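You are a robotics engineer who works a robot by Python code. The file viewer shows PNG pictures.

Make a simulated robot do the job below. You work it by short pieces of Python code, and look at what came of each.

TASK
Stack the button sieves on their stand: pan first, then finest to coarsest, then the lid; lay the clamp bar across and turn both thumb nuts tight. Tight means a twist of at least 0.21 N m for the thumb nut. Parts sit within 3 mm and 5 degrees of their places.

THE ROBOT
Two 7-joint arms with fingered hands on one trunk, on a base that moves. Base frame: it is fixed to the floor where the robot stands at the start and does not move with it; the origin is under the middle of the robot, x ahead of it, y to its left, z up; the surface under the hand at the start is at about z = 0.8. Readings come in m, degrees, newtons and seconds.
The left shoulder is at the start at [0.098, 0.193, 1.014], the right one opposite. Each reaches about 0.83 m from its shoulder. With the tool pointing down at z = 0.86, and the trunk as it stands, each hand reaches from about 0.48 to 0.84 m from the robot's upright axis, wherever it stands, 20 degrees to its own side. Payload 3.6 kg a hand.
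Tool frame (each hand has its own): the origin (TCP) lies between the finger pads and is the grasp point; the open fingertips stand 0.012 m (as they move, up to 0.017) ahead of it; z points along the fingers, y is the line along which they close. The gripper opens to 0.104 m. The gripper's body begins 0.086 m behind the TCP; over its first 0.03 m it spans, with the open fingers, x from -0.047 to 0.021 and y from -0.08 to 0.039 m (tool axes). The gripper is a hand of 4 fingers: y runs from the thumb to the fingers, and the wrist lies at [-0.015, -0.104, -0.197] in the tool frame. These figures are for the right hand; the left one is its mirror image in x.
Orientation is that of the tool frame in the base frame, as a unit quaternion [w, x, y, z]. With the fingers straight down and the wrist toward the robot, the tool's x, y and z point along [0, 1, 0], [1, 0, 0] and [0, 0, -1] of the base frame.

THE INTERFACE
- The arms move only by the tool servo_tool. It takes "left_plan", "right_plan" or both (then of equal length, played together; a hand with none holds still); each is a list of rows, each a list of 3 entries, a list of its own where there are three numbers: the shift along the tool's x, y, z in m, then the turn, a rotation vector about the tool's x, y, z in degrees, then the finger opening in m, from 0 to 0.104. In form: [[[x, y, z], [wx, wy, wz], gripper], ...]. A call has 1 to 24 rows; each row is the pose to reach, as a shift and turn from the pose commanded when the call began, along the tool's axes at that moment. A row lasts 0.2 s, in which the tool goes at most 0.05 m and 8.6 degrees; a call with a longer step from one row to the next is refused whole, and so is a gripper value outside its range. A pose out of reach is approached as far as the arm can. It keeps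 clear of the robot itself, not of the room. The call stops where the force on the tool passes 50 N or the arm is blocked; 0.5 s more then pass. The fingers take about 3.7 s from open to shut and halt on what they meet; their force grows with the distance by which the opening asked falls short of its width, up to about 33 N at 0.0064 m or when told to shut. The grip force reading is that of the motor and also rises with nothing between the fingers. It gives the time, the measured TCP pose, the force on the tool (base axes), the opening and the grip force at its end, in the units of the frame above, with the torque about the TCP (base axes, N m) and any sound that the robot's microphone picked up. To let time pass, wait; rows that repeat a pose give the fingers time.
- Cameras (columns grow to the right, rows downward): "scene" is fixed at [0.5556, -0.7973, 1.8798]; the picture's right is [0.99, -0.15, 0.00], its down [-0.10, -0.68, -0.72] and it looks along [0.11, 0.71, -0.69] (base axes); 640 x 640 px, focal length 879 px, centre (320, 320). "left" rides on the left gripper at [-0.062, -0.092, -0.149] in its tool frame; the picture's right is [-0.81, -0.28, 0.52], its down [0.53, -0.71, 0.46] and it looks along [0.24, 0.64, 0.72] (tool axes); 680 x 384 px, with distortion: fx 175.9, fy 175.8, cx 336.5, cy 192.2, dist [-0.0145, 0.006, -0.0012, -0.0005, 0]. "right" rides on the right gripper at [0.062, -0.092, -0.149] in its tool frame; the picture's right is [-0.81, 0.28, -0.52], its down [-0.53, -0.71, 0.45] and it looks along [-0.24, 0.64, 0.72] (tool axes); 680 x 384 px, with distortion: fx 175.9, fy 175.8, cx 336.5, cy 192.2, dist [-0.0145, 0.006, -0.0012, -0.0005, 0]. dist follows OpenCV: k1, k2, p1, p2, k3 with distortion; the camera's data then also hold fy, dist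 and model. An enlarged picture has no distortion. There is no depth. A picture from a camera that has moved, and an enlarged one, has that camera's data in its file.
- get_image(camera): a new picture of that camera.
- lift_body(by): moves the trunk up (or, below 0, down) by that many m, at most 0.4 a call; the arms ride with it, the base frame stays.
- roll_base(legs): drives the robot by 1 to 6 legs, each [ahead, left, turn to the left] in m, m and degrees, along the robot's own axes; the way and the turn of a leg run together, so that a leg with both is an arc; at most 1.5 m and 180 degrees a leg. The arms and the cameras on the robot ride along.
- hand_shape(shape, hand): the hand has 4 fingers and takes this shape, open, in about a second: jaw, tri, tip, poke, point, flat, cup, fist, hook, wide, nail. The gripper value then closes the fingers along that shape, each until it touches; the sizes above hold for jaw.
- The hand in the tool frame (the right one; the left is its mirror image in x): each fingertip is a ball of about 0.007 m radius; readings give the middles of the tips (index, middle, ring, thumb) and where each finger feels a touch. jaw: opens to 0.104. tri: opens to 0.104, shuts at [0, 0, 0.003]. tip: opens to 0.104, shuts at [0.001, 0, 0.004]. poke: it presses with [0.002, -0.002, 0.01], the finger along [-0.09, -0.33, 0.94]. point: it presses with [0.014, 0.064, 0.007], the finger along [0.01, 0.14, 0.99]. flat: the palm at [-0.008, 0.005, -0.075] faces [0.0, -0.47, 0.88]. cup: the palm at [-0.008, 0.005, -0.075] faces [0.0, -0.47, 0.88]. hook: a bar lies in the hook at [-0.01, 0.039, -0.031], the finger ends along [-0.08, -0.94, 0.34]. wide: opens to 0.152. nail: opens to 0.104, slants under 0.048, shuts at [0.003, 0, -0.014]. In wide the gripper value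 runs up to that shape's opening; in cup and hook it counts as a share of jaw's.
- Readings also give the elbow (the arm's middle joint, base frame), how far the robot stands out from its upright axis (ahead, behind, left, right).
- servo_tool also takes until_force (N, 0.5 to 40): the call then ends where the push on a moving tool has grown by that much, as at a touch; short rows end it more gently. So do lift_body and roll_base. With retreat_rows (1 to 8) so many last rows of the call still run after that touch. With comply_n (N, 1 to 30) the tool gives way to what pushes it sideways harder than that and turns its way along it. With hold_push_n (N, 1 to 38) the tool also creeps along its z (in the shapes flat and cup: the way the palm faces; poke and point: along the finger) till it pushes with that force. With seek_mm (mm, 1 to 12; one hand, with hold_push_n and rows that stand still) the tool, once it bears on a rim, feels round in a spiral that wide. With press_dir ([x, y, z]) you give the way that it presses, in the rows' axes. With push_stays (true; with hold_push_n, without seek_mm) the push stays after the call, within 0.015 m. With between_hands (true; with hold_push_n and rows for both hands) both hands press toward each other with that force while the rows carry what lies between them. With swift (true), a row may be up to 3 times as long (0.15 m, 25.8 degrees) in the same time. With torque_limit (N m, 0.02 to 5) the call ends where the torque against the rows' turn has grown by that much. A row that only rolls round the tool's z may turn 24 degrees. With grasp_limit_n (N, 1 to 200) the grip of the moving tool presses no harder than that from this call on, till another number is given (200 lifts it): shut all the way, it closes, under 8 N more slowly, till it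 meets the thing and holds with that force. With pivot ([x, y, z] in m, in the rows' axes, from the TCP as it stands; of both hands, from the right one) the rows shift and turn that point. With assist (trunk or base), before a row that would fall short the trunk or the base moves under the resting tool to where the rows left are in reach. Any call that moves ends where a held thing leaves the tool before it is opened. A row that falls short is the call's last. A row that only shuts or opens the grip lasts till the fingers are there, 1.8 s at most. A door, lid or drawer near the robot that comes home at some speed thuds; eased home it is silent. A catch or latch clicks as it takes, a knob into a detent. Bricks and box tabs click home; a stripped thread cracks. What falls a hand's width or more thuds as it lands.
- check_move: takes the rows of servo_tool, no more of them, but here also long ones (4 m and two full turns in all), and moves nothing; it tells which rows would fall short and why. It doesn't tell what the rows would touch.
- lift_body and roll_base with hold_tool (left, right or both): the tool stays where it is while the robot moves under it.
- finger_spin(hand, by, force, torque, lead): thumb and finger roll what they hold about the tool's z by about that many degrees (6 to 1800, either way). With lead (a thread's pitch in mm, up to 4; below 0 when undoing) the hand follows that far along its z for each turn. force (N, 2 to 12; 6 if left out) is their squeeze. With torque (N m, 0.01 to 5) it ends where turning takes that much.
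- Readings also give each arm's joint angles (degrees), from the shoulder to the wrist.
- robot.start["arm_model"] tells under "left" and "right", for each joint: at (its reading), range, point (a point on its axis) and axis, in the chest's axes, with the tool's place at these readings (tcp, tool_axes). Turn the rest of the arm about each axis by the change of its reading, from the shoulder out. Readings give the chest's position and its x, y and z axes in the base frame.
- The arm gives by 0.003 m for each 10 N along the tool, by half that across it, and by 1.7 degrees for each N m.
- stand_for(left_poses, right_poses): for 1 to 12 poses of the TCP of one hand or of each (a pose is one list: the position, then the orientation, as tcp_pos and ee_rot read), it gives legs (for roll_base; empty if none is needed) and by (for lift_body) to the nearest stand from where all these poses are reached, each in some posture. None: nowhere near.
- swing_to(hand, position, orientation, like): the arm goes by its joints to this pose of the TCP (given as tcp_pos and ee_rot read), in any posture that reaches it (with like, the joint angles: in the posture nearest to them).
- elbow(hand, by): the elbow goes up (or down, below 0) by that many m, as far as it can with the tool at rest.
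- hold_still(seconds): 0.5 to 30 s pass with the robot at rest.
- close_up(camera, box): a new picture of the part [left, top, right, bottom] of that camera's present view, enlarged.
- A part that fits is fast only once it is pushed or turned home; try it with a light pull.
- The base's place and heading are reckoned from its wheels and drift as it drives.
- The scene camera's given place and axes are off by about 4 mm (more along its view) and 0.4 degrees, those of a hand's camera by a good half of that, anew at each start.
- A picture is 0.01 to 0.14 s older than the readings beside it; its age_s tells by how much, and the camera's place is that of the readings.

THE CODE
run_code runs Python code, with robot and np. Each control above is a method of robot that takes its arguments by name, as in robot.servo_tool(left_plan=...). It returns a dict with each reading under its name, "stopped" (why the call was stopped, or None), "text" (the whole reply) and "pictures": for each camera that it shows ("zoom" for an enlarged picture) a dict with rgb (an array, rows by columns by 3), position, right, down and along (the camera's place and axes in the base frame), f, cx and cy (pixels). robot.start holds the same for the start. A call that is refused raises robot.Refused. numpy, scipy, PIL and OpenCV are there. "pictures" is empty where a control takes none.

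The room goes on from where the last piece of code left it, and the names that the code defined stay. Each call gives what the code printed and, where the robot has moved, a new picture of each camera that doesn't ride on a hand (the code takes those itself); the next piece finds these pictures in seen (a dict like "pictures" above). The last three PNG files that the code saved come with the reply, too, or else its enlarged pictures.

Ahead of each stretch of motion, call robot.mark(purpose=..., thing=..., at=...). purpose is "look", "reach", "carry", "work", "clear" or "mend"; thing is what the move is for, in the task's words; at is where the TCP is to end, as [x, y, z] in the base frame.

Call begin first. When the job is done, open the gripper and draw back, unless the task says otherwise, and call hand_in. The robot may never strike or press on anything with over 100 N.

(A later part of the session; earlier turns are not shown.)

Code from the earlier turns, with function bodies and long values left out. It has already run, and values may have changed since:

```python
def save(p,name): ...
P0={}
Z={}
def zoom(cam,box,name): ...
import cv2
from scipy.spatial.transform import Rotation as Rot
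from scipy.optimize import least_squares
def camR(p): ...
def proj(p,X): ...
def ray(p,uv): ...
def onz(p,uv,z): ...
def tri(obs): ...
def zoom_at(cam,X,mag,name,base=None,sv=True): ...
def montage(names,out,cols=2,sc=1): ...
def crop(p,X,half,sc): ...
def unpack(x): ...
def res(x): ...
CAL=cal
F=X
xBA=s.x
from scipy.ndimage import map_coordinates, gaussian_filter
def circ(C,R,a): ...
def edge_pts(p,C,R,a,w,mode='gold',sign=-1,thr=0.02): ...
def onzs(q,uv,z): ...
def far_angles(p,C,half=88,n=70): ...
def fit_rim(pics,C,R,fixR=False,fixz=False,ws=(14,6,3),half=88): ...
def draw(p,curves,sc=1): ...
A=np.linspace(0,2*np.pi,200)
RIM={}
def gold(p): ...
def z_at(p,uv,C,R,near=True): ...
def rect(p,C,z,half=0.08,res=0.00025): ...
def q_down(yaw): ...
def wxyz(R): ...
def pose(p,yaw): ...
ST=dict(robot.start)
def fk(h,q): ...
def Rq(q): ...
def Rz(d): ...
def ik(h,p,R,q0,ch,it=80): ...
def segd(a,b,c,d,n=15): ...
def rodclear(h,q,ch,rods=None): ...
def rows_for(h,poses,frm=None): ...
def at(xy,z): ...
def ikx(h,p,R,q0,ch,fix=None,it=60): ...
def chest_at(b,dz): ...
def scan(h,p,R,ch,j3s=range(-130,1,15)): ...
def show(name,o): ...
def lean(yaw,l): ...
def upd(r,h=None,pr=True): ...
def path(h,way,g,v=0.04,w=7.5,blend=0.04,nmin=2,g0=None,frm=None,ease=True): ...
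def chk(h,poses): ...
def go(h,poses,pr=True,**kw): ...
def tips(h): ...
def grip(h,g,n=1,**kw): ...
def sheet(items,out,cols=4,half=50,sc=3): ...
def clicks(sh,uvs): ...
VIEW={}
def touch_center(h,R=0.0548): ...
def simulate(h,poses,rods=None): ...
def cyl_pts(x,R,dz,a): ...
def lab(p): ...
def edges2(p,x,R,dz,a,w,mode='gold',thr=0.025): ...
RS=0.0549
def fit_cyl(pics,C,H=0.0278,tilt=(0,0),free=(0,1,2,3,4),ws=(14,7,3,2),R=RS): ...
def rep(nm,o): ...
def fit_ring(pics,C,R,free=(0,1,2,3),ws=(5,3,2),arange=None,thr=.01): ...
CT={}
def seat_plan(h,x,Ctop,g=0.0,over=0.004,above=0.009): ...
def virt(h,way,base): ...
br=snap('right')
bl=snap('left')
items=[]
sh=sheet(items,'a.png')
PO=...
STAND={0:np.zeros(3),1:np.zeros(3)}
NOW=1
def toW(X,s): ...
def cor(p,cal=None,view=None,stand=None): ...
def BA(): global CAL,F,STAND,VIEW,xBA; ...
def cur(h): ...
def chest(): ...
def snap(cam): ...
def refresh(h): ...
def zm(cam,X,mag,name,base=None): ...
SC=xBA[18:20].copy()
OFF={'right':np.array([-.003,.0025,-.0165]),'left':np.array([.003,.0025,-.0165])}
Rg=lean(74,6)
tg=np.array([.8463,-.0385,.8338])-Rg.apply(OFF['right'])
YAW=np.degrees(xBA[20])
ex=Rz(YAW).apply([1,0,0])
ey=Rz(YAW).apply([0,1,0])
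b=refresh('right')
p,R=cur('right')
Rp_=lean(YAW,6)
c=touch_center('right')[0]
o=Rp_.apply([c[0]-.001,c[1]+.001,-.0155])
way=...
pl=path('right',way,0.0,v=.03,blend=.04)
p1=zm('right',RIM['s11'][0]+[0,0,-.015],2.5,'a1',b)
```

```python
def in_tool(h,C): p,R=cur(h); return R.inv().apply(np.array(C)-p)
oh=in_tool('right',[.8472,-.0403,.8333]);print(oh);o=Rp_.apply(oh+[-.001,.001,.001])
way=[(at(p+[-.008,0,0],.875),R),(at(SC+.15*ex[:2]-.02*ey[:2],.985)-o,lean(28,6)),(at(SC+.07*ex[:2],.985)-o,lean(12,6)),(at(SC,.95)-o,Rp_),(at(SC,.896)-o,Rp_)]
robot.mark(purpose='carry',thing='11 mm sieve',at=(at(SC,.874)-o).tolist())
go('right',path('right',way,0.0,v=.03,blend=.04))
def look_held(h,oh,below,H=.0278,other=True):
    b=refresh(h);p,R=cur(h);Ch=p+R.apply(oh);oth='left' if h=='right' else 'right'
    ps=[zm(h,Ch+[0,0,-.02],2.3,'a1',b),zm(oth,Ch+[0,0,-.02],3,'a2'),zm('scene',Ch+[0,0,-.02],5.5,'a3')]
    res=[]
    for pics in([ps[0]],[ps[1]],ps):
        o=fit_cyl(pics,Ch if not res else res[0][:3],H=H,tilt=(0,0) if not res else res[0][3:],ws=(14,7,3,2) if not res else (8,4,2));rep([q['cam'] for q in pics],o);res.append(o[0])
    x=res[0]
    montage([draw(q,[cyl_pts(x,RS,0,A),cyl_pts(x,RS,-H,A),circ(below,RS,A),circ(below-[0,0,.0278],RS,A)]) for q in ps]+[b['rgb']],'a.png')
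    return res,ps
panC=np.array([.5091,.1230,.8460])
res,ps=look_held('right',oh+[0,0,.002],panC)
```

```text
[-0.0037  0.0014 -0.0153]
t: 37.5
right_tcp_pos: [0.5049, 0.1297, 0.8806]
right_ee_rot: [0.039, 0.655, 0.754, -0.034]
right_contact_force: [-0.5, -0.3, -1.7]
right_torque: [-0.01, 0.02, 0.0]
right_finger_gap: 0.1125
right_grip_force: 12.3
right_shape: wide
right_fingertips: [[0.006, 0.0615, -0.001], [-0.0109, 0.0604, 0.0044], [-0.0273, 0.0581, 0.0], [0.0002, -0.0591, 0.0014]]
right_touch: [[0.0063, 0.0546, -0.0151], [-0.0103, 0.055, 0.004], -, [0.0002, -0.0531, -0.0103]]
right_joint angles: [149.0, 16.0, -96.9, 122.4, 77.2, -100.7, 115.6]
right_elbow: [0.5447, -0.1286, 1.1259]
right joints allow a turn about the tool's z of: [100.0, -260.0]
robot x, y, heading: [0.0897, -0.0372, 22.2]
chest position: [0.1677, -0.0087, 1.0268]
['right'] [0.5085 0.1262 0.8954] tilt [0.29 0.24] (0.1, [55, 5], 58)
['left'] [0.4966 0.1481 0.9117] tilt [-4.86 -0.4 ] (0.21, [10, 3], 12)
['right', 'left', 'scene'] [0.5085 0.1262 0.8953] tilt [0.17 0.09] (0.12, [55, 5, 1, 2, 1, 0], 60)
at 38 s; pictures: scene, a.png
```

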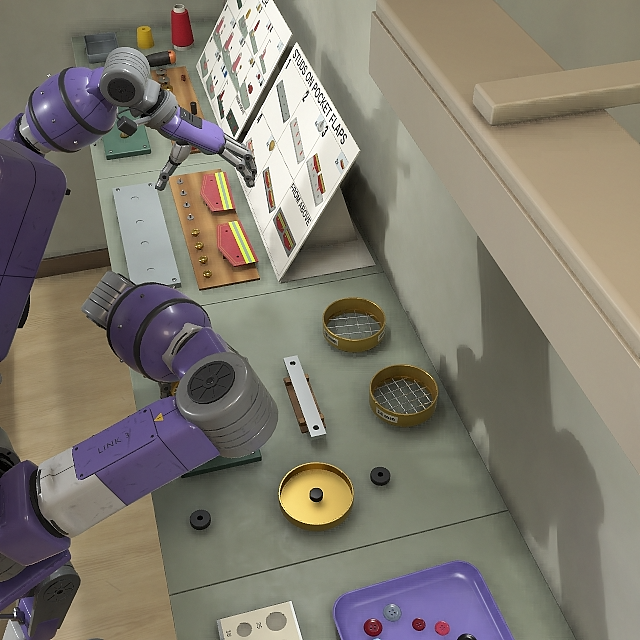

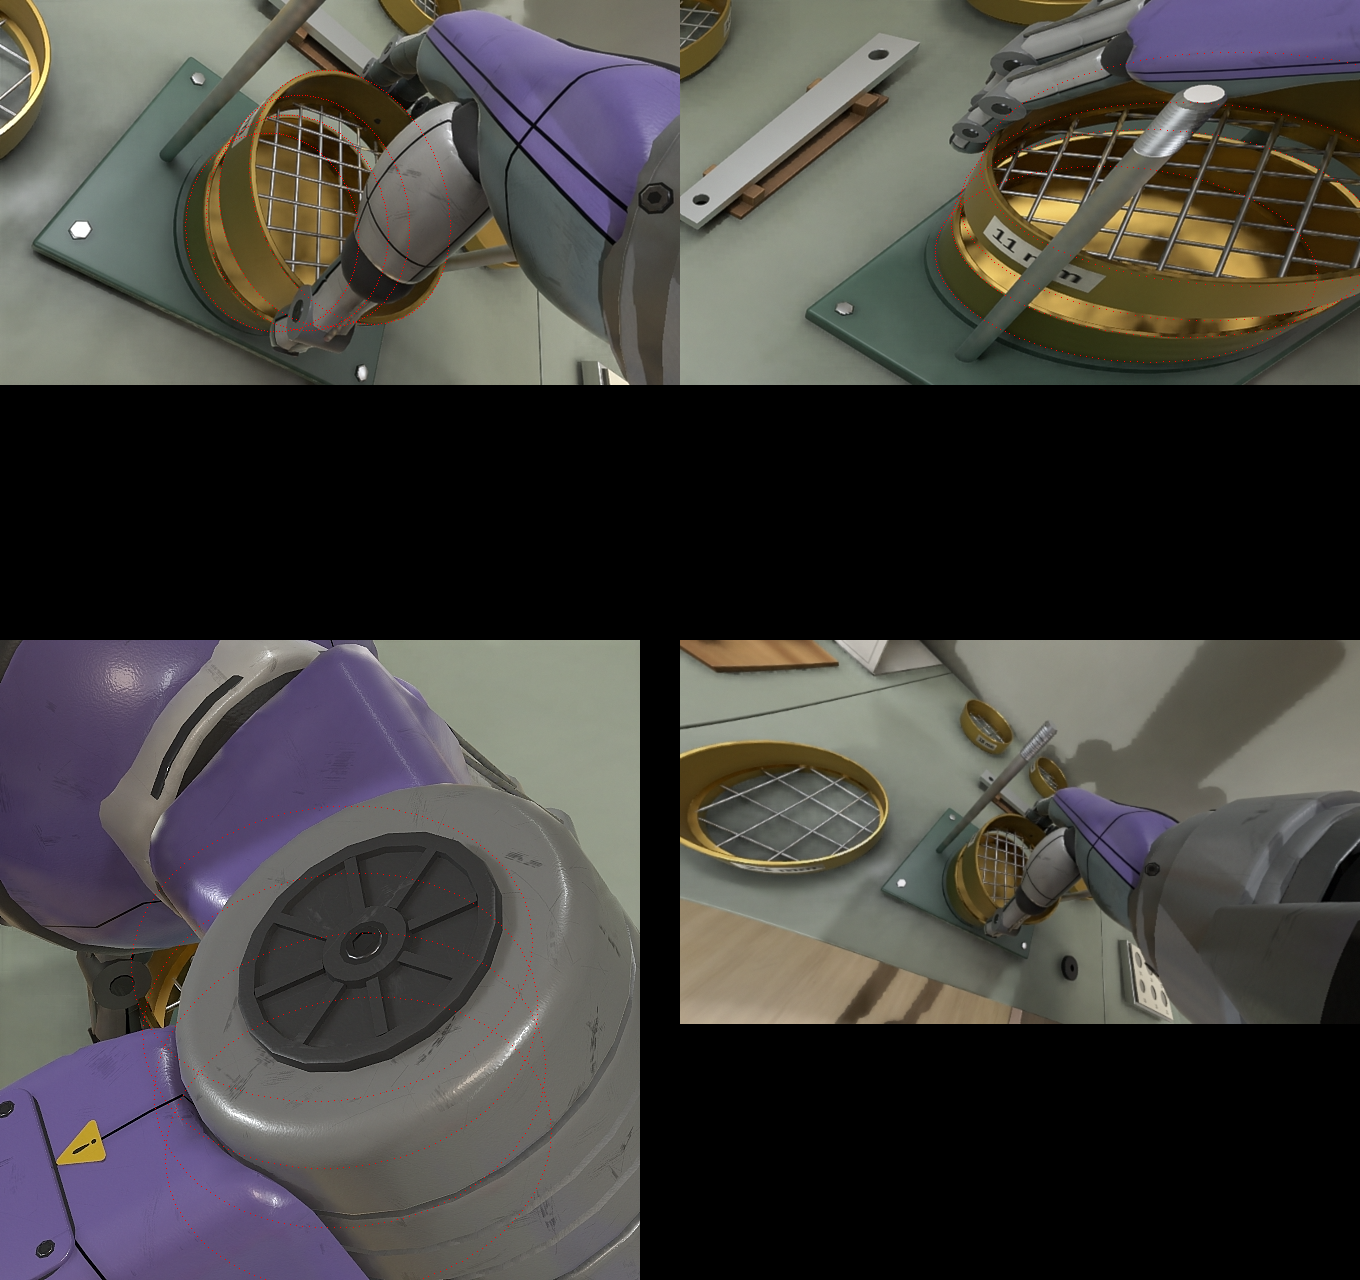

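```python
def bolt_off(h,b,pr=True):
    out=[];ims=[]
    for k in('b_fl','b_nl','b_nr','b_fr'):
        u,v=proj(b,F[k])[0]
        if not(20<u<660 and 15<v<369): continue
        q=zm(h,F[k],6,'tmp',b);im=rect(q,F[k],F[k][2],half=.009,res=.0001).astype(float)
        gr=gaussian_filter((im[...,1]-im[...,0])/(im[...,1]+10),1);edge=np.r_[gr[0],gr[-1],gr[:,0],gr[:,-1]];bg=np.median(edge)
        if bg<.08: continue
        m=(gr<bg*.4).astype(np.uint8);n_,lb,st,cen=cv2.connectedComponentsWithStats(m);i=lb[90,90]
        if i==0 or not 3000<st[i,4]<8500: continue
        hull=cv2.convexHull(np.argwhere(lb==i)[:,::-1].astype(np.int32));M=cv2.moments(hull)
        d=np.array([-(M['m01']/M['m00']+.5-90),-(M['m10']/M['m00']+.5-90)])*.0001;out.append(d)
        if pr: print(k,d*1000,st[i,4])
    return np.mean(out,0) if out else None
b=refresh('right');d=bolt_off('right',b);print('seen minus true',d)
def fit_bottom(p,C,ws=(6,3,2)):
    x=np.r_[C,0,0].astype(float)
    for w in ws:
        dd=np.linalg.norm(x[:2]-p['position'][:2]);hn=np.degrees(np.arccos(RS/dd));E=edges2(p,x,RS,-.0278,far_angles(p,x,hn-4,80)+np.pi,w);q=cor(p)
        s=least_squares(lambda y:((proj(q,cyl_pts(np.r_[y,x[2:]],RS,-.0278,E[:,4]))-E[:,:2])*E[:,2:4]).sum(1),x[:2],loss='cauchy',f_scale=.5,x_scale=.001);x[:2]=s.x
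    return x[:3],len(E)
print('pan in this view',fit_bottom(ps[0],panC));rep('pan',fit_cyl([Z['s_pan_in'],Z['l_pan_in']],panC,free=(0,1,2),ws=(4,2)))
if d is not None and np.linalg.norm(d)<.0015:
    pl,pe=seat_plan('right',res[0],at((panC[:2]+SC)/2+d,.8740));print(pe)
    robot.mark(purpose='carry',thing='11 mm sieve',at=pe.tolist())
    go('right',pl,until_force=4)
    res,ps=look_held('right',oh+[0,0,.001],panC)
```

```text
b_fl [-0.2125  1.1085] 4721
b_nl [-0.3538  1.4176] 4579
b_nr [-0.8064  1.3377] 4914
seen minus true [-0.0005  0.0013]
pan in this view (array([0.5085, 0.1242, 0.846 ]), 78)
pan [0.5092 0.1228 0.846 ] tilt [0. 0.] (0.45, [105, 50, 94, 49], 192)
[0.5079 0.1265 0.8589]
t: 40.0
right_tcp_pos: [0.5066, 0.1275, 0.8592]
right_ee_rot: [0.042, 0.656, 0.753, -0.033]
right_contact_force: [0.8, -0.5, 0.7]
right_torque: [0.01, -0.1, -0.01]
right_finger_gap: 0.1114
right_grip_force: 11.5
right_shape: wide
right_fingertips: [[0.0061, 0.063, -0.0003], [-0.0109, 0.0604, 0.0044], [-0.0273, 0.0581, 0.0], [0.0013, -0.059, 0.0007]]
right_touch: [[0.0068, 0.0551, -0.0161], [-0.0099, 0.0549, 0.0038], -, [0.0, -0.0534, -0.0102]]
right_joint angles: [147.7, 15.6, -99.6, 123.5, 74.8, -99.3, 117.6]
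right_elbow: [0.5429, -0.1227, 1.1159]
right joints allow a turn about the tool's z of: [100.0, -260.0]
robot x, y, heading: [0.0897, -0.0372, 22.2]
chest position: [0.1674, -0.0093, 1.0255]
stopped in row 9 (right hand): the force on the tool changed by as much as was asked; the commanded pose now lies on the row's line, as far along as the tool got
['right'] [0.5089 0.1244 0.8724] tilt [-0.16 -0.25] (0.03, [61, 4], 67)
['left'] [0.5008 0.1386 0.8761] tilt [-19.55 -10.42] (0.47, [10, 3], 11)
['right', 'left', 'scene'] [0.5089 0.1244 0.8724] tilt [-0.25 -0.43] (0.08, [61, 4, 3, 2, 1, 0], 68)
at 40 s; pictures: scene, a.png
```

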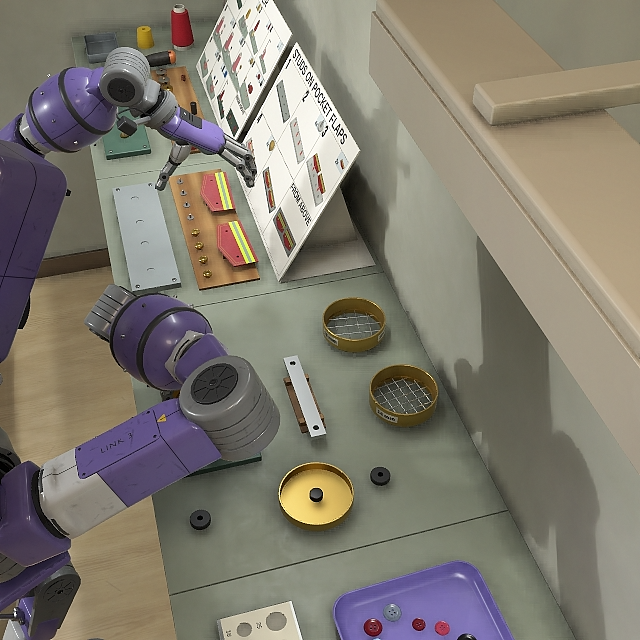

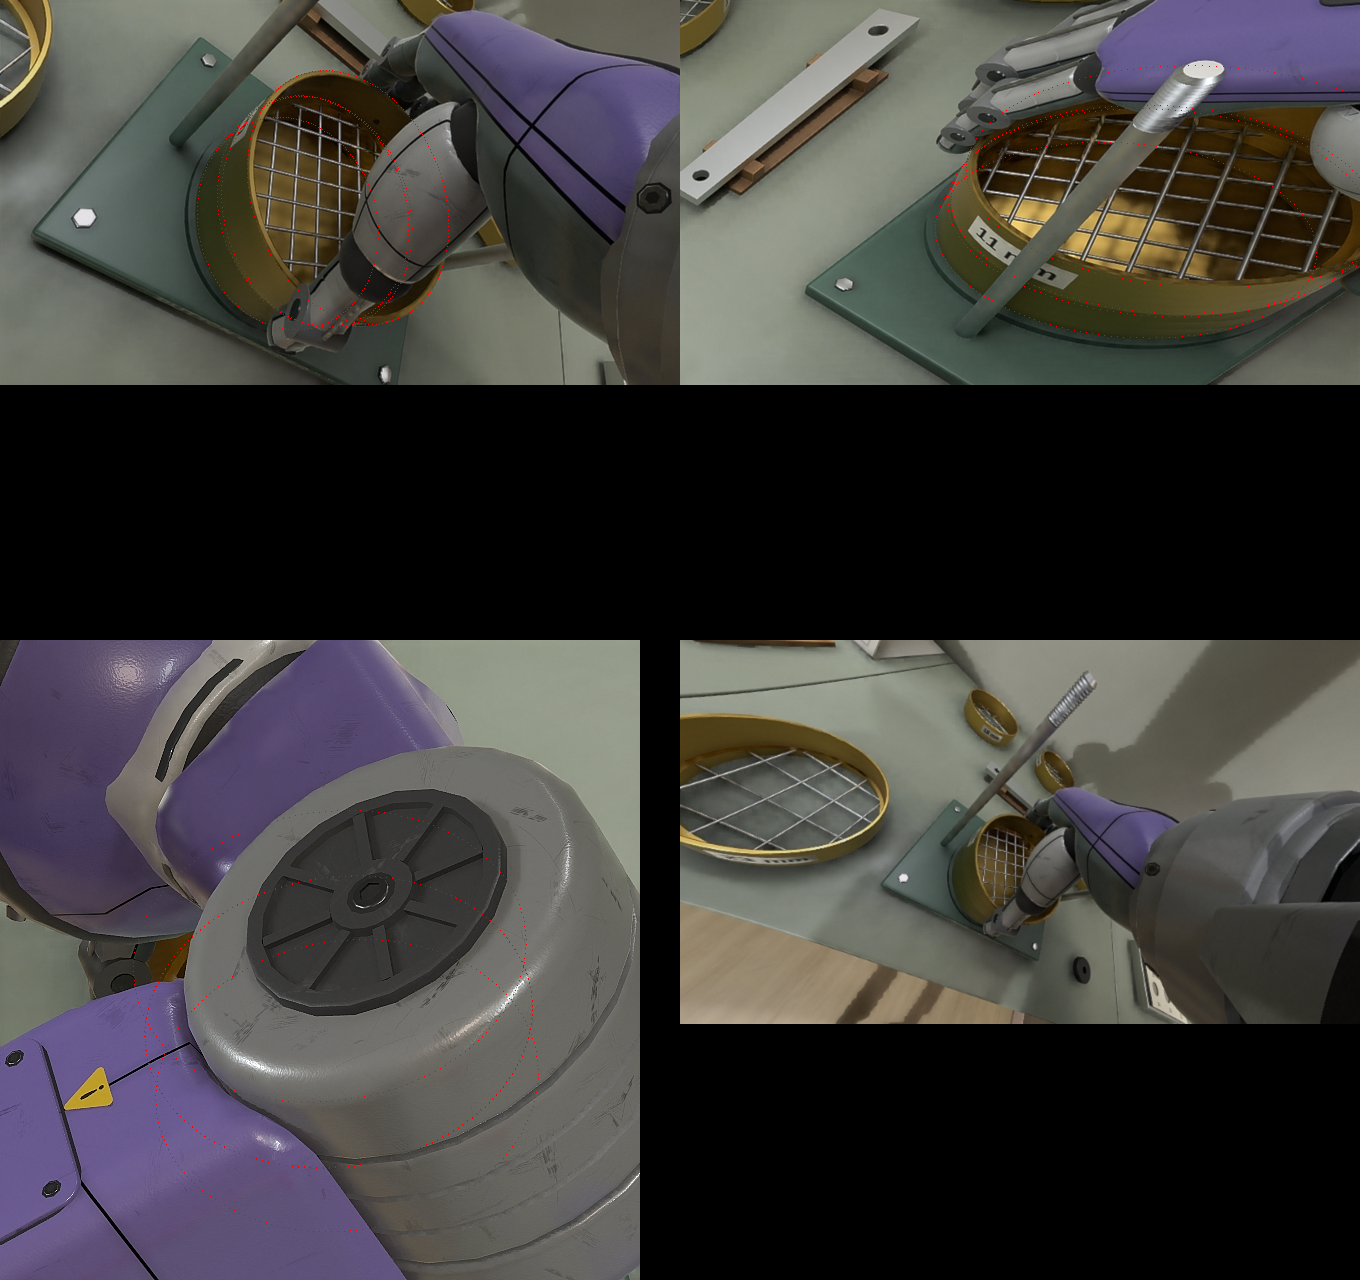

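```python
refresh('right');p,R=cur('right');Rg=lean(73,6);tg=RIM['s14'][0]-Rg.apply(OFF['right'])
way=[(at(p,.93),R),(at(p+.06*ex,.975),lean(11,6)),(at(p+.14*ex,.975),lean(28,6)),(at(tg,.90),Rg),(at(tg,.858),Rg)]
pl=path('right',way,0.13,v=.035,blend=.04)
def minclear(h,pl):
    q=np.array(ST[h+'_joint angles']);ch=chest();o=[]
    for p_,R_,g in pl: q,e=ik(h,p_,R_,q,ch);o.append(rodclear(h,q,ch))
    print('least rod clearance',min(o),np.round(q));return min(o)[0]
def pick_sieve(h,k,Rg,name):
    b=refresh(h);p1=zm(h,RIM[k][0],2.5,'a1',b);o=fit_cyl([p1],RIM[k][0],free=(0,1,2));rep(k,o)
    if np.linalg.norm(o[0][:3]-RIM[k][0])>.003 or o[3]<70:
        montage([draw(p1,[circ(*RIM[k],A)]),b['rgb']],'a.png');print('NOT where expected');return None
    tg=at(o[0],.8335)-Rg.apply(OFF[h])
    go(h,path(h,[(tg,Rg)],0.13,v=.018),pr=False);print(ST[h+'_contact_force'],ST['stopped'])
    grip(h,0.0,grasp_limit_n=12)
    b=refresh(h);p1=zm(h,RIM[k][0]+[0,0,-.015],2.5,'a1',b);o=fit_cyl([p1],RIM[k][0]);rep('held',o);save(p1,'a.png')
    oh=in_tool(h,o[0][:3]);print('in tool',oh,touch_center(h)[0]);return oh
if minclear('right',pl)>.02 and chk('right',pl):
    robot.mark(purpose='clear',thing='11 mm sieve',at=way[1][0].tolist())
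    grip('right',0.13)
    robot.mark(purpose='reach',thing='14 mm sieve',at=tg.tolist())
    go('right',pl)
    s=zm('scene',at(SC,.86),5.5,'b');save(s,'b.png');rep('s11 on stack',fit_cyl([s,zm('left',at(SC,.86),3,'tmp')],at(SC,.873),H=0))
    oh=pick_sieve('right','s14',Rg,'14 mm sieve')
```

```text
least rod clearance (np.float64(0.03204424996693864), 'palm') [129.  24. -83.  50.  99. -61. -31.]
16 rows: every row is in reach
right fingertips at the last pose, as now bent (base frame): [[0.831, 0.184, 0.858], [0.847, 0.176, 0.855], [0.861, 0.17, 0.861], [0.8, 0.066, 0.857]]
t: 41.3
right_tcp_pos: [0.5065, 0.1274, 0.8591]
right_ee_rot: [0.043, 0.656, 0.752, -0.035]
right_contact_force: [-1.0, -0.7, 0.9]
right_mean force: [-0.08, 0.16, 0.31]
right_torque: [0.0, 0.0, -0.03]
right_finger_gap: 0.1281
right_grip_force: 0.1
right_shape: wide
right_fingertips: [[0.0056, 0.0722, -0.0053], [-0.0111, 0.0721, -0.0044], [-0.0268, 0.0725, -0.0081], [-0.0002, -0.0722, -0.0054]]
right_joint angles: [147.7, 15.3, -99.6, 123.2, 75.1, -99.6, 117.7]
right_elbow: [0.5451, -0.1227, 1.1196]
right joints allow a turn about the tool's z of: [100.0, -260.0]
robot x, y, heading: [0.0897, -0.0372, 22.2]
chest position: [0.1675, -0.0092, 1.0255]
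t: 44.9
right_tcp_pos: [0.8182, 0.1215, 0.8562]
right_ee_rot: [0.051, 0.147, 0.988, -0.009]
right_contact_force: [-0.2, 0.0, -0.3]
right_torque: [-0.01, -0.01, -0.01]
right_finger_gap: 0.1292
right_grip_force: 0.1
right_shape: wide
right_fingertips: [[0.0065, 0.0711, -0.0053], [-0.0111, 0.0721, -0.0044], [-0.0267, 0.0726, -0.0085], [-0.0002, -0.0722, -0.0054]]
right_joint angles: [128.5, 24.6, -82.9, 50.0, 98.2, -61.1, -30.2]
right_elbow: [0.5682, -0.1642, 1.0234]
right joints allow a turn about the tool's z of: [120.0, -10.0]
robot x, y, heading: [0.0897, -0.0372, 22.2]
chest position: [0.1675, -0.0093, 1.0254]
s11 on stack [0.509  0.1235 0.8735] tilt [0.67 0.02] (0.2, [108, 56], 131)
s14 [0.823  0.1233 0.8329] tilt [0. 0.] (0.0, [55, 60], 120)
[-0.7, -0.4, 0.0] None
t: 48.1
right_tcp_pos: [0.8171, 0.1237, 0.8183]
right_ee_rot: [0.052, 0.143, 0.988, -0.009]
right_contact_force: [0.0, 0.0, 1.3]
right_mean force: [0.19, -0.14, 0.8]
right_torque: [0.03, 0.02, 0.02]
right_finger_gap: 0.113
right_grip_force: 12.2
right_shape: wide
right_fingertips: [[0.0055, 0.0634, 0.0002], [-0.0113, 0.0602, 0.0029], [-0.0262, 0.0557, 0.0015], [0.0005, -0.059, 0.0001]]
right_touch: [[0.0068, 0.0554, -0.0179], [-0.0106, 0.0546, 0.0034], [-0.0249, 0.0505, -0.0007], [-0.0011, -0.0527, -0.0069]]
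right_joint angles: [124.2, 24.8, -82.5, 50.8, 96.7, -57.8, -31.2]
right_elbow: [0.5657, -0.168, 1.0032]
right joints allow a turn about the tool's z of: [120.0, -20.0]
robot x, y, heading: [0.0897, -0.0372, 22.2]
chest position: [0.1674, -0.0093, 1.0254]
held [0.8233 0.1218 0.8328] tilt [-0.16  0.12] (0.06, [63, 45], 107)
in tool [-0.004   0.0009 -0.016 ] [-0.001   0.0015  0.0543]
at 48 s; pictures: scene, b.png, a.png
```

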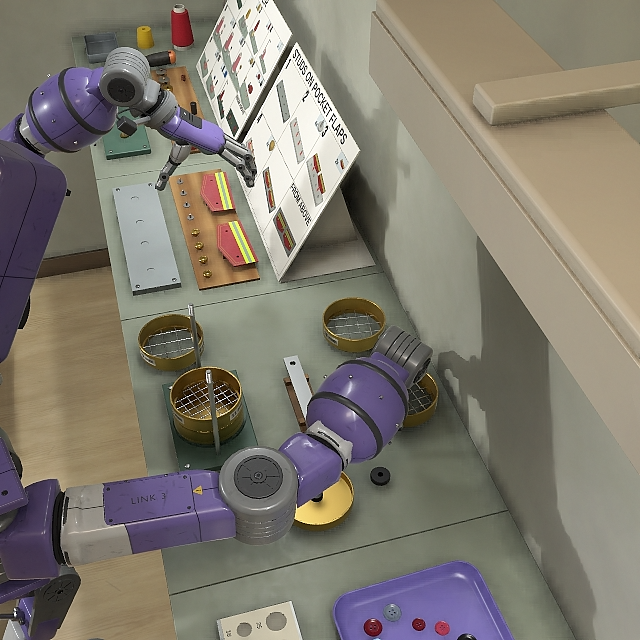

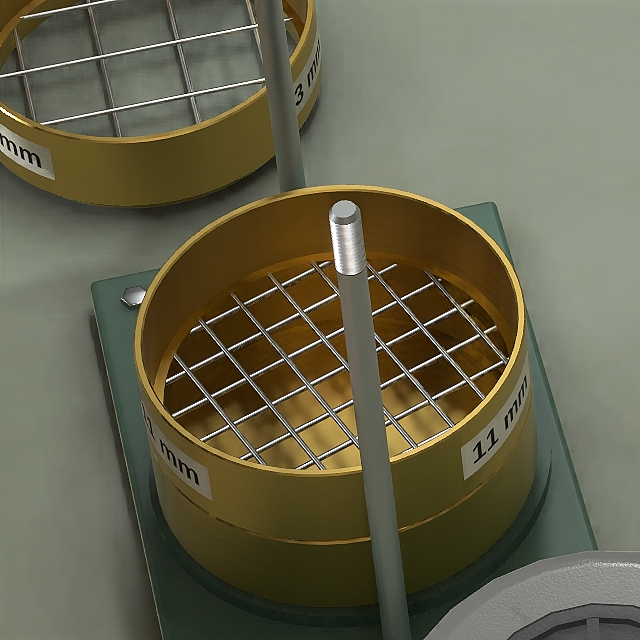

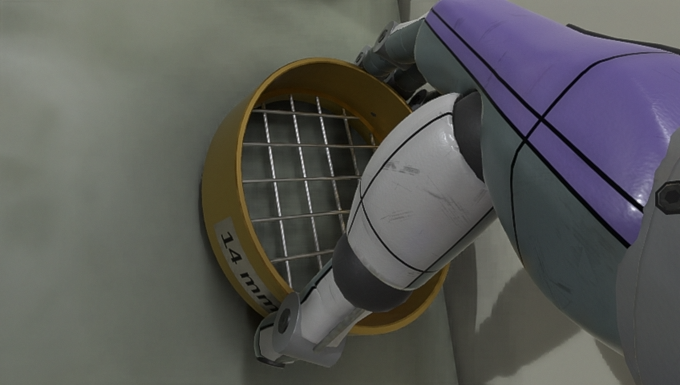

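```python
top=np.array([.5091,.1235,.8733])
p,R=cur('right');o=Rp_.apply(oh+[-.001,.001,.001])+[-.001,.002,0]
way=[(at(p+[-.008,0,0],.875),R),(at(SC+.15*ex[:2],.99)-o,lean(28,6)),(at(SC+.07*ex[:2],.995)-o,lean(12,6)),(at(SC,.965)-o,Rp_),(at(SC,top[2]+.027+.02)-o,Rp_)]
pl=path('right',way,0.0,v=.03,blend=.04)
def look_held(h,oh,below,H=.0278):
    b=refresh(h);p,R=cur(h);Ch=p+R.apply(oh);oth='left' if h=='right' else 'right'
    ps=[zm(h,Ch+[0,0,-.02],2.3,'a1',b),zm(oth,Ch+[0,0,-.02],3,'a2'),zm('scene',Ch+[0,0,-.02],5.5,'a3')]
    o=fit_cyl(ps[:1],Ch,H=0);rep('held',o);x=o[0]
    montage([draw(q,[cyl_pts(x,RS,0,A),cyl_pts(x,RS,-H,A),circ(below,RS,A)]) for q in ps]+[b['rgb']],'a.png')
    return o,ps,b
def place_sieve(h,oh,top,name,pitch=.027):
    o,ps,b=look_held(h,oh,top);d=bolt_off(h,b);x=o[0];print('view offset',d)
    if d is None or np.linalg.norm(d)>.0022 or o[3]<45 or o[1]>.25 or np.linalg.norm(x[:2]-top[:2])>.007 or np.degrees(np.linalg.norm(x[3:]))>3: print('not lowering');return False
    pl,pe=seat_plan(h,x,at((top[:2]+SC)/2+d,top[2]+pitch));print(pe)
    go(h,pl,until_force=4);look_held(h,oh,top);return True
if minclear('right',pl)>.02 and chk('right',pl):
    robot.mark(purpose='carry',thing='14 mm sieve',at=(at(SC,top[2]+.027)-o).tolist())
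    go('right',pl)
    place_sieve('right',oh+[0,0,.001],top,'14 mm sieve')
```

```text
least rod clearance (np.float64(0.030220052513459886), 'palm') [ 151.   17.  -94.  121.   80. -102.  113.]
17 rows: every row is in reach
right fingertips at the last pose, as now bent (base frame): [[0.567, 0.139, 0.904], [0.567, 0.122, 0.903], [0.565, 0.106, 0.907], [0.447, 0.117, 0.904]]
t: 52.1
right_tcp_pos: [0.505, 0.1232, 0.9051]
right_ee_rot: [0.038, 0.655, 0.754, -0.033]
right_contact_force: [0.2, -0.3, -1.1]
right_torque: [0.02, 0.02, 0.01]
right_finger_gap: 0.0994
right_grip_force: 12.2
right_shape: wide
right_fingertips: [[0.0063, 0.0638, -0.0014], [-0.0111, 0.0611, 0.0037], [-0.0271, 0.058, 0.0016], [0.0005, -0.059, 0.0001]]
right_touch: [[0.0067, 0.056, -0.0164], [-0.0104, 0.0568, 0.0035], [-0.0246, 0.0531, 0.0002], [0.0002, -0.0523, -0.0153]]
right_joint angles: [152.4, 17.3, -94.8, 122.0, 81.2, -101.1, 113.6]
right_elbow: [0.5401, -0.1378, 1.1399]
right joints allow a turn about the tool's z of: [90.0, -260.0]
robot x, y, heading: [0.0897, -0.0372, 22.2]
chest position: [0.1676, -0.0092, 1.0251]
held [0.5105 0.1221 0.9202] tilt [ 0.62 -0.4 ] (0.04, [56], 56)
b_fl [1.2488 1.38  ] 4716
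b_nl [1.0373 1.4883] 4623
view offset [0.0011 0.0014]
[0.5082 0.127  0.8854]
t: 54.5
right_tcp_pos: [0.5059, 0.1286, 0.886]
right_ee_rot: [0.04, 0.656, 0.752, -0.037]
right_contact_force: [0.9, -0.7, -0.2]
right_torque: [0.01, 0.01, 0.01]
right_finger_gap: 0.111
right_grip_force: 12.1
right_shape: wide
right_fingertips: [[0.0056, 0.0629, 0.0], [-0.0106, 0.0596, 0.0041], [-0.0274, 0.0566, 0.0004], [0.0013, -0.059, 0.0008]]
right_touch: [[0.007, 0.0556, -0.0177], [-0.0098, 0.0559, 0.0036], [-0.0258, 0.0521, 0.0001], [-0.0001, -0.0535, -0.0099]]
right_joint angles: [150.3, 16.1, -96.5, 121.8, 78.9, -100.6, 114.7]
right_elbow: [0.539, -0.1302, 1.127]
right joints allow a turn about the tool's z of: [100.0, -260.0]
robot x, y, heading: [0.0897, -0.0372, 22.2]
chest position: [0.1676, -0.0092, 1.0251]
stopped in row 9 (right hand): the force on the tool changed by as much as was asked; the commanded pose now lies on the row's line, as far along as the tool got
held [0.51   0.1254 0.9014] tilt [ 0.16 -0.15] (0.04, [57], 58)
at 54 s; pictures: scene, a.png
```

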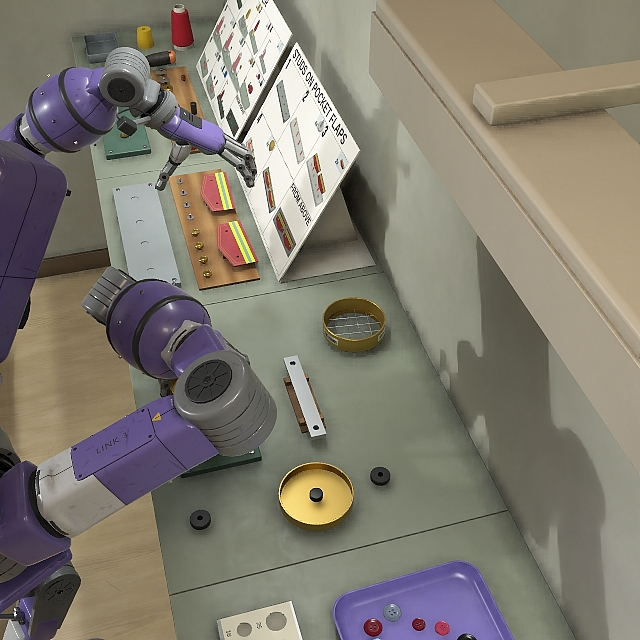

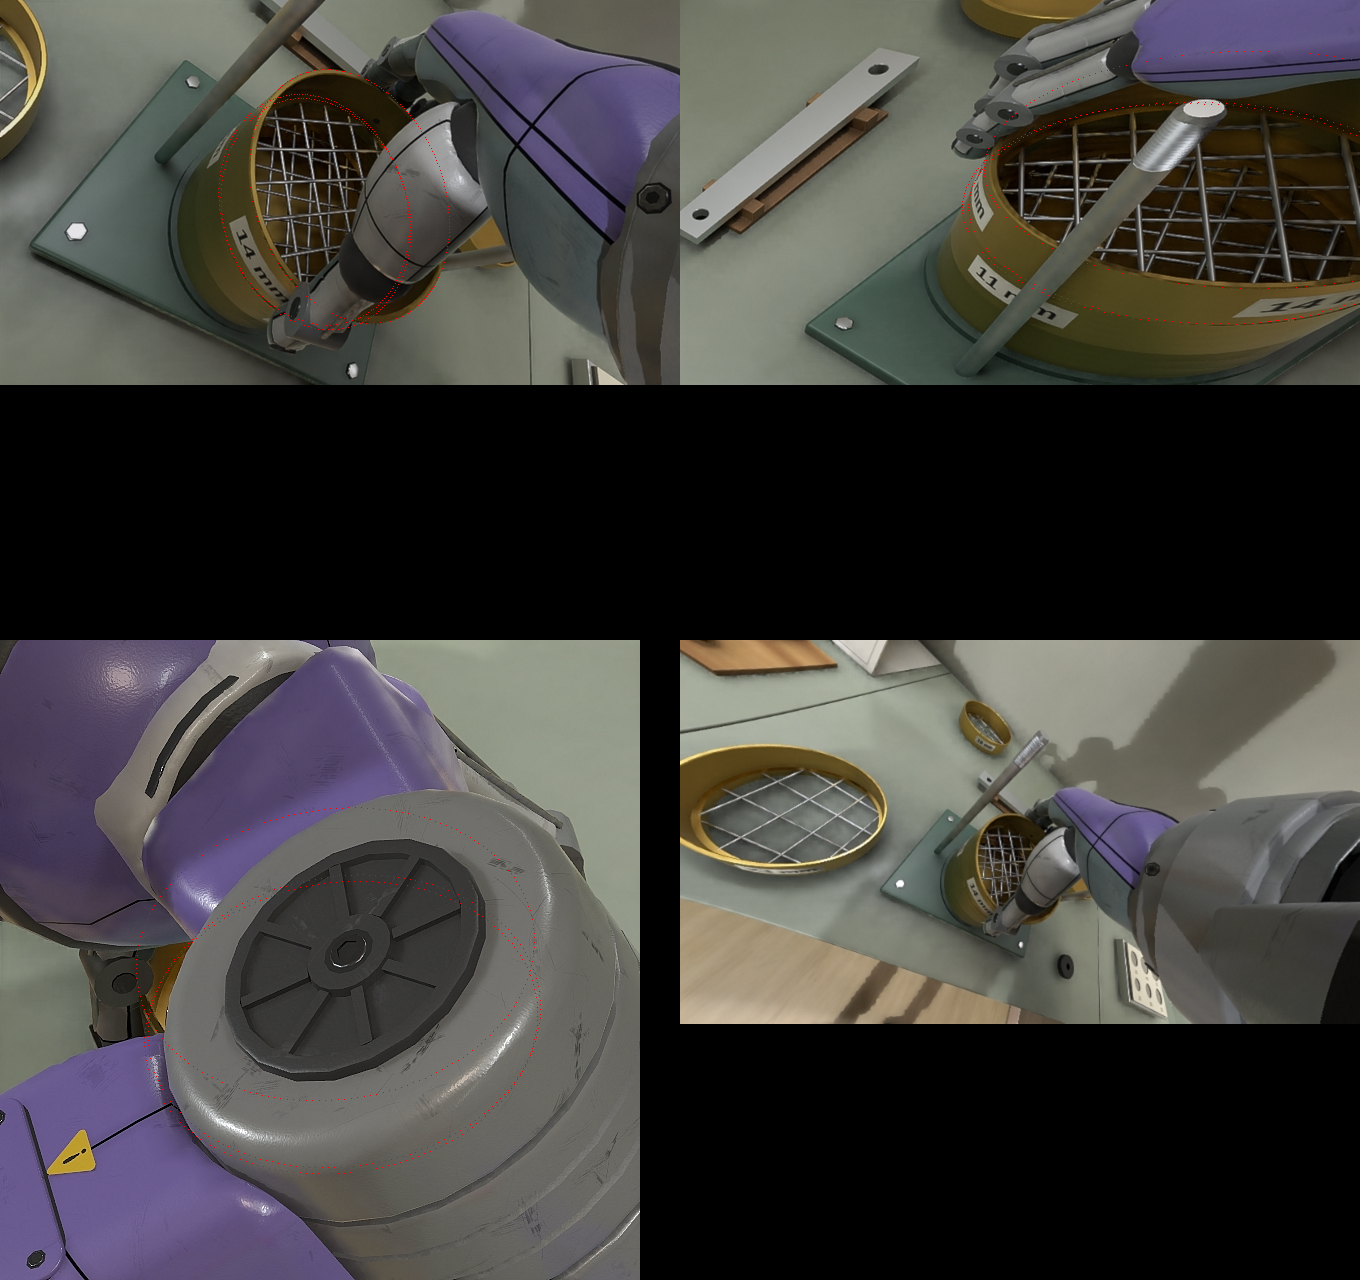

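```python
refresh('right');refresh('left');p,R=cur('right')
Rl=q_down(60);tl=RIM['lid'][0]-Rl.apply([-.003,.0025,-.009])
wayR=[(at(p,.95),R),(at(p+.05*ex,1.0),lean(11,6)),(at(p+.13*ex,1.0),lean(25,4)),(at(tl,.96),Rl),(at(tl,.90),Rl)]
plR=path('right',wayR,0.13,v=.035,blend=.04)
Rg=q_down(-15);tg=RIM['s18'][0]-Rg.apply(OFF['left'])
plL=path('left',[(at(tg+[-.02,0,0],.93),Rg),(at(tg,.858),Rg)],0.13,v=.035,blend=.04,nmin=len(plR))
def go2(plL,plR,**kw): return upd(robot.servo_tool(left_plan=rows_for('left',plL),right_plan=rows_for('right',plR),**kw))
t=robot.check_move(left_plan=rows_for('left',plL),right_plan=rows_for('right',plR))['text'];print(t)
if minclear('right',plR)>.02 and minclear('left',plL)>.03 and 'short' not in t:
    robot.mark(purpose='clear',thing='14 mm sieve',at=wayR[-1][0].tolist())
    upd(robot.servo_tool(right_plan=[[[0,0,0],[0,0,0],.13]]),pr=False)
    robot.mark(purpose='reach',thing='18 mm sieve',at=tg.tolist())
    go2(plL,plR)
    s=zm('scene',at(SC,.88),5,'b');rr=zm('right',at(SC,.88),2.5,'tmp');montage([s['rgb'],rr['rgb']],'b.png');rep('s14 on stack',fit_cyl([s,rr],at(SC,.9005),H=0))
    oh=pick_sieve('left','s18',Rg,'18 mm sieve')
```

```text
every row is in reach
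left fingertips at the last pose, as now bent (base frame): [[0.836, 0.273, 0.865], [0.841, 0.289, 0.864], [0.846, 0.305, 0.868], [0.695, 0.316, 0.865]]
right fingertips at the last pose, as now bent (base frame): [[0.676, 0.011, 0.899], [0.689, 0.0, 0.895], [0.701, -0.012, 0.898], [0.62, -0.097, 0.898]]
least rod clearance (np.float64(0.03225520977687088), 'palm') [137.  70. -85. 116.  94. -64.   9.]
least rod clearance (np.float64(0.09331382745587583), 'bulb') [127.  13. -76.  40.  86. -62. -12.]
t: 59.5
left_tcp_pos: [0.7663, 0.2994, 0.8576]
left_ee_rot: [-0.001, 0.791, 0.612, 0.0]
left_contact_force: [0.7, -0.9, 0.0]
left_torque: [-0.02, 0.01, 0.01]
left_finger_gap: 0.1292
left_grip_force: 0.0
left_shape: wide
left_fingertips: [[-0.0068, 0.072, -0.0055], [0.0115, 0.0717, -0.0034], [0.0283, 0.0733, -0.0079], [0.0004, -0.0724, -0.0059]]
left_joint angles: [126.2, 13.0, -74.9, 40.2, 85.0, -62.5, -11.7]
left_elbow: [0.381, 0.3321, 1.0153]
right_tcp_pos: [0.6508, -0.0474, 0.898]
right_ee_rot: [-0.002, 0.254, 0.967, -0.001]
right_contact_force: [-0.7, 0.0, -0.8]
right_torque: [0.02, 0.01, -0.02]
right_finger_gap: 0.1293
right_grip_force: 0.1
right_shape: wide
right_fingertips: [[0.0054, 0.0707, -0.0048], [-0.0113, 0.0717, -0.0043], [-0.0273, 0.0711, -0.0077], [-0.0004, -0.0731, -0.0061]]
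right_joint angles: [134.6, 70.5, -83.3, 115.5, 93.4, -64.8, 8.3]
right_elbow: [0.4843, -0.3924, 1.0342]
left joints allow a turn about the tool's z of: [10.0, -80.0]
right joints allow a turn about the tool's z of: [180.0, -170.0]
trunk travel left (down, up): [-0.241, 0.295]
robot x, y, heading: [0.0897, -0.0372, 22.2]
stands out: [0.839, 0.293, 0.307, 0.545]
chest position: [0.1673, -0.0073, 1.0271]
chest axes: [[0.7388, 0.2987, -0.6041], [-0.3748, 0.9271, 0.0], [0.5601, 0.2264, 0.7969]]
s14 on stack [0.5089 0.1249 0.9004] tilt [ 0.59 -0.16] (0.23, [70, 68], 135)
s18 [0.7724 0.2962 0.8338] tilt [0. 0.] (0.04, [57, 57], 118)
[-0.2, -0.7, -0.4] None
t: 62.6
left_tcp_pos: [0.768, 0.2961, 0.8186]
left_ee_rot: [-0.001, 0.791, 0.611, 0.0]
left_contact_force: [1.1, 0.0, 2.7]
left_mean force: [-0.05, -0.18, 0.73]
left_torque: [-0.02, -0.02, 0.05]
left_finger_gap: 0.1101
left_grip_force: 9.5
left_shape: wide
left_fingertips: [[-0.0066, 0.0638, -0.0003], [0.0114, 0.0594, 0.0036], [0.0284, 0.0569, -0.0002], [0.0004, -0.062, 0.0004]]
left_touch: [[-0.0055, 0.0538, -0.0162], [0.011, 0.0551, 0.0041], -, [0.0004, -0.053, -0.0155]]
left_joint angles: [122.2, 12.8, -74.8, 40.4, 83.4, -59.0, -12.1]
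left_elbow: [0.3804, 0.3318, 0.9935]
left joints allow a turn about the tool's z of: [10.0, -80.0]
robot x, y, heading: [0.0897, -0.0372, 22.2]
chest position: [0.1672, -0.0075, 1.0272]
held [0.7731 0.298  0.8328] tilt [ 0.13 -0.06] (0.01, [71, 44], 112)
in tool [ 0.0036  0.0014 -0.0146] [0.007  0.0009 0.0543]
at 63 s; pictures: scene, b.png, a.png
```

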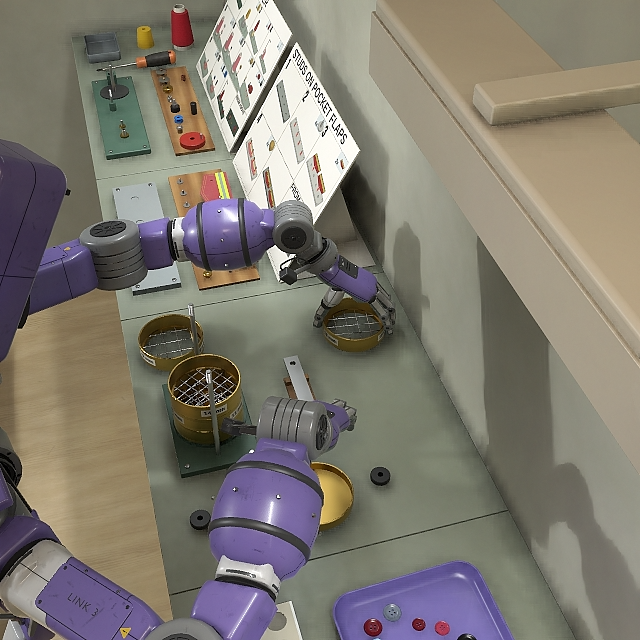

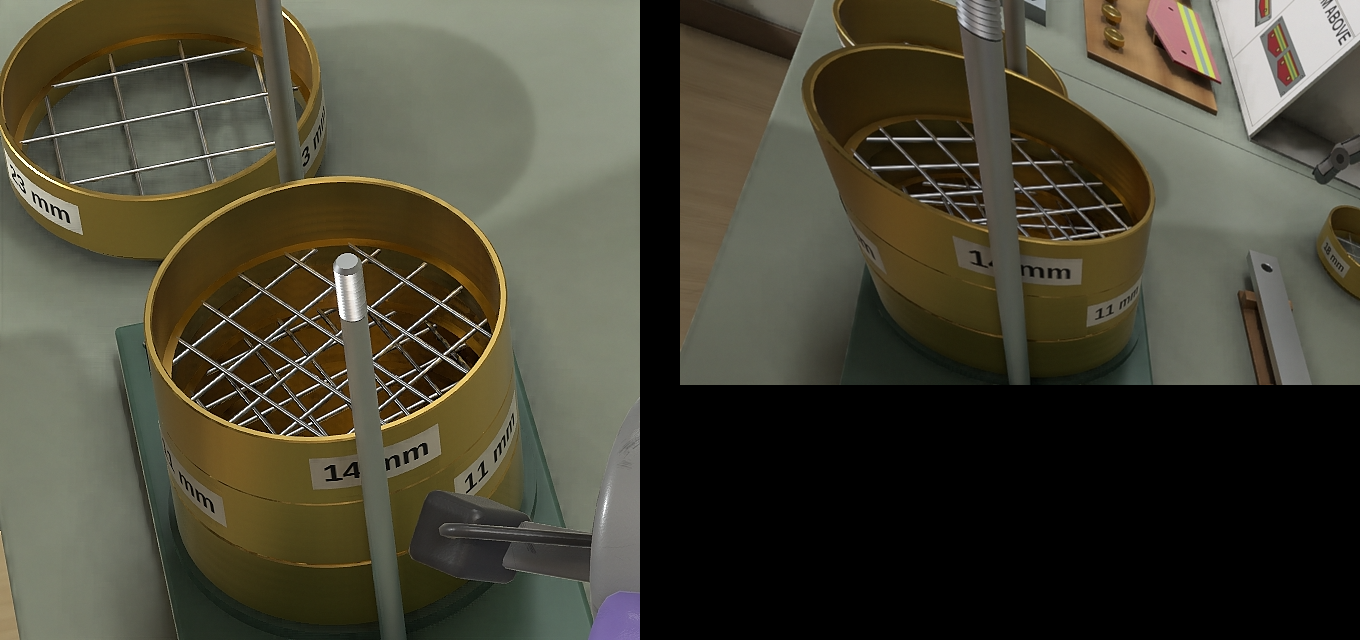

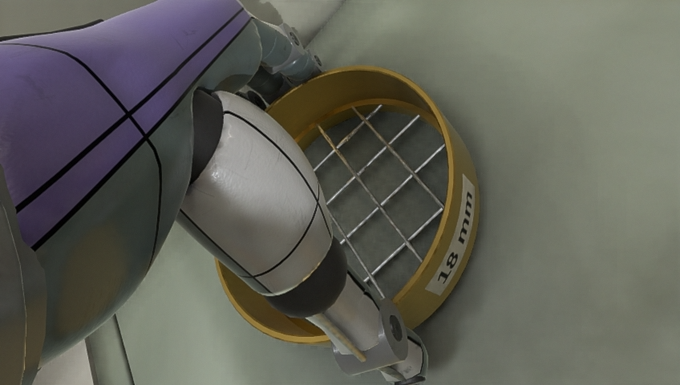

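```python
rep('scene only',fit_cyl([Z['b']],at(SC,.9005),H=0,free=(0,1)))
top=np.array([.5091,.1243,.9005])
p,R=cur('left');Rp_=q_down(YAW);o=Rp_.apply(oh+[.001,.001,.001])
way=[(at(p+[-.005,0,0],.89),R),(at(SC+.15*ex[:2]+.02*ey[:2],1.015)-o,q_down(-2)),(at(SC+.07*ex[:2],1.015)-o,q_down(6)),(at(SC,.99)-o,Rp_),(at(SC,top[2]+.027+.02)-o,Rp_)]
pl=path('left',way,0.0,v=.03,blend=.04)
if minclear('left',pl)>.015 and chk('left',pl):
    robot.mark(purpose='carry',thing='18 mm sieve',at=(at(SC,top[2]+.027)-o).tolist())
    go('left',pl)
    place_sieve('left',oh+[0,0,.001],top,'18 mm sieve')
```

```text
scene only [0.5089 0.1253 0.9005] tilt [0. 0.] (0.27, [69], 69)
least rod clearance (np.float64(0.028186043188135685), 'palm') [141.  28. -79. 127.  73. -93.  84.]
18 rows: every row is in reach
left fingertips at the last pose, as now bent (base frame): [[0.567, 0.123, 0.932], [0.562, 0.139, 0.928], [0.556, 0.156, 0.932], [0.442, 0.113, 0.932]]
t: 66.6
left_tcp_pos: [0.5031, 0.1226, 0.9315]
left_ee_rot: [-0.002, 0.66, 0.752, 0.0]
left_contact_force: [0.5, 0.9, -1.6]
left_torque: [0.0, -0.03, 0.01]
left_finger_gap: 0.0997
left_grip_force: 12.1
left_shape: wide
left_fingertips: [[-0.0066, 0.0638, -0.0003], [0.0114, 0.0594, 0.0036], [0.0279, 0.0562, 0.0005], [-0.0002, -0.0601, 0.0013]]
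left_touch: [[-0.0051, 0.0552, -0.0155], [0.0103, 0.0564, 0.0042], [0.0251, 0.0521, 0.0009], [-0.0018, -0.0525, -0.015]]
left_joint angles: [142.5, 29.5, -80.2, 128.3, 74.4, -91.9, 84.0]
left_elbow: [0.3163, 0.3967, 1.095]
left joints allow a turn about the tool's z of: [230.0, -110.0]
robot x, y, heading: [0.0897, -0.0372, 22.2]
chest position: [0.1685, -0.0084, 1.0248]
held [0.5056 0.1248 0.9461] tilt [-0.39  0.39] (0.09, [54], 55)
b_nl [-0.4261  0.5053] 4582
b_nr [-0.5527  0.2289] 4843
b_fr [0.6845 1.1621] 7257
view offset [-0.0001  0.0006]
[0.5077 0.1208 0.9138]
t: 68.8
left_tcp_pos: [0.506, 0.1216, 0.915]
left_ee_rot: [-0.001, 0.66, 0.751, 0.005]
left_contact_force: [0.2, 0.0, 0.1]
left_torque: [0.02, 0.13, 0.01]
left_finger_gap: 0.1005
left_grip_force: 12.2
left_shape: wide
left_fingertips: [[-0.0066, 0.0638, -0.0003], [0.0109, 0.0612, 0.0044], [0.028, 0.0569, -0.0001], [-0.0001, -0.0588, 0.0013]]
left_touch: [[-0.0055, 0.0555, -0.015], [0.0114, 0.0553, 0.0033], [0.0256, 0.0519, -0.0001], [0.0, -0.0523, -0.0145]]
left_joint angles: [141.5, 29.1, -82.6, 129.0, 71.5, -90.7, 85.2]
left_elbow: [0.3198, 0.3993, 1.0842]
left joints allow a turn about the tool's z of: [230.0, -110.0]
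robot x, y, heading: [0.0897, -0.0372, 22.2]
chest position: [0.1685, -0.0085, 1.0244]
stopped in row 8 (left hand): the force on the tool changed by as much as was asked; the commanded pose now lies on the row's line, as far along as the tool got
held [0.5111 0.1229 0.9302] tilt [ 0.52 -0.49] (0.05, [56], 56)
at 69 s; pictures: scene, a.png
```

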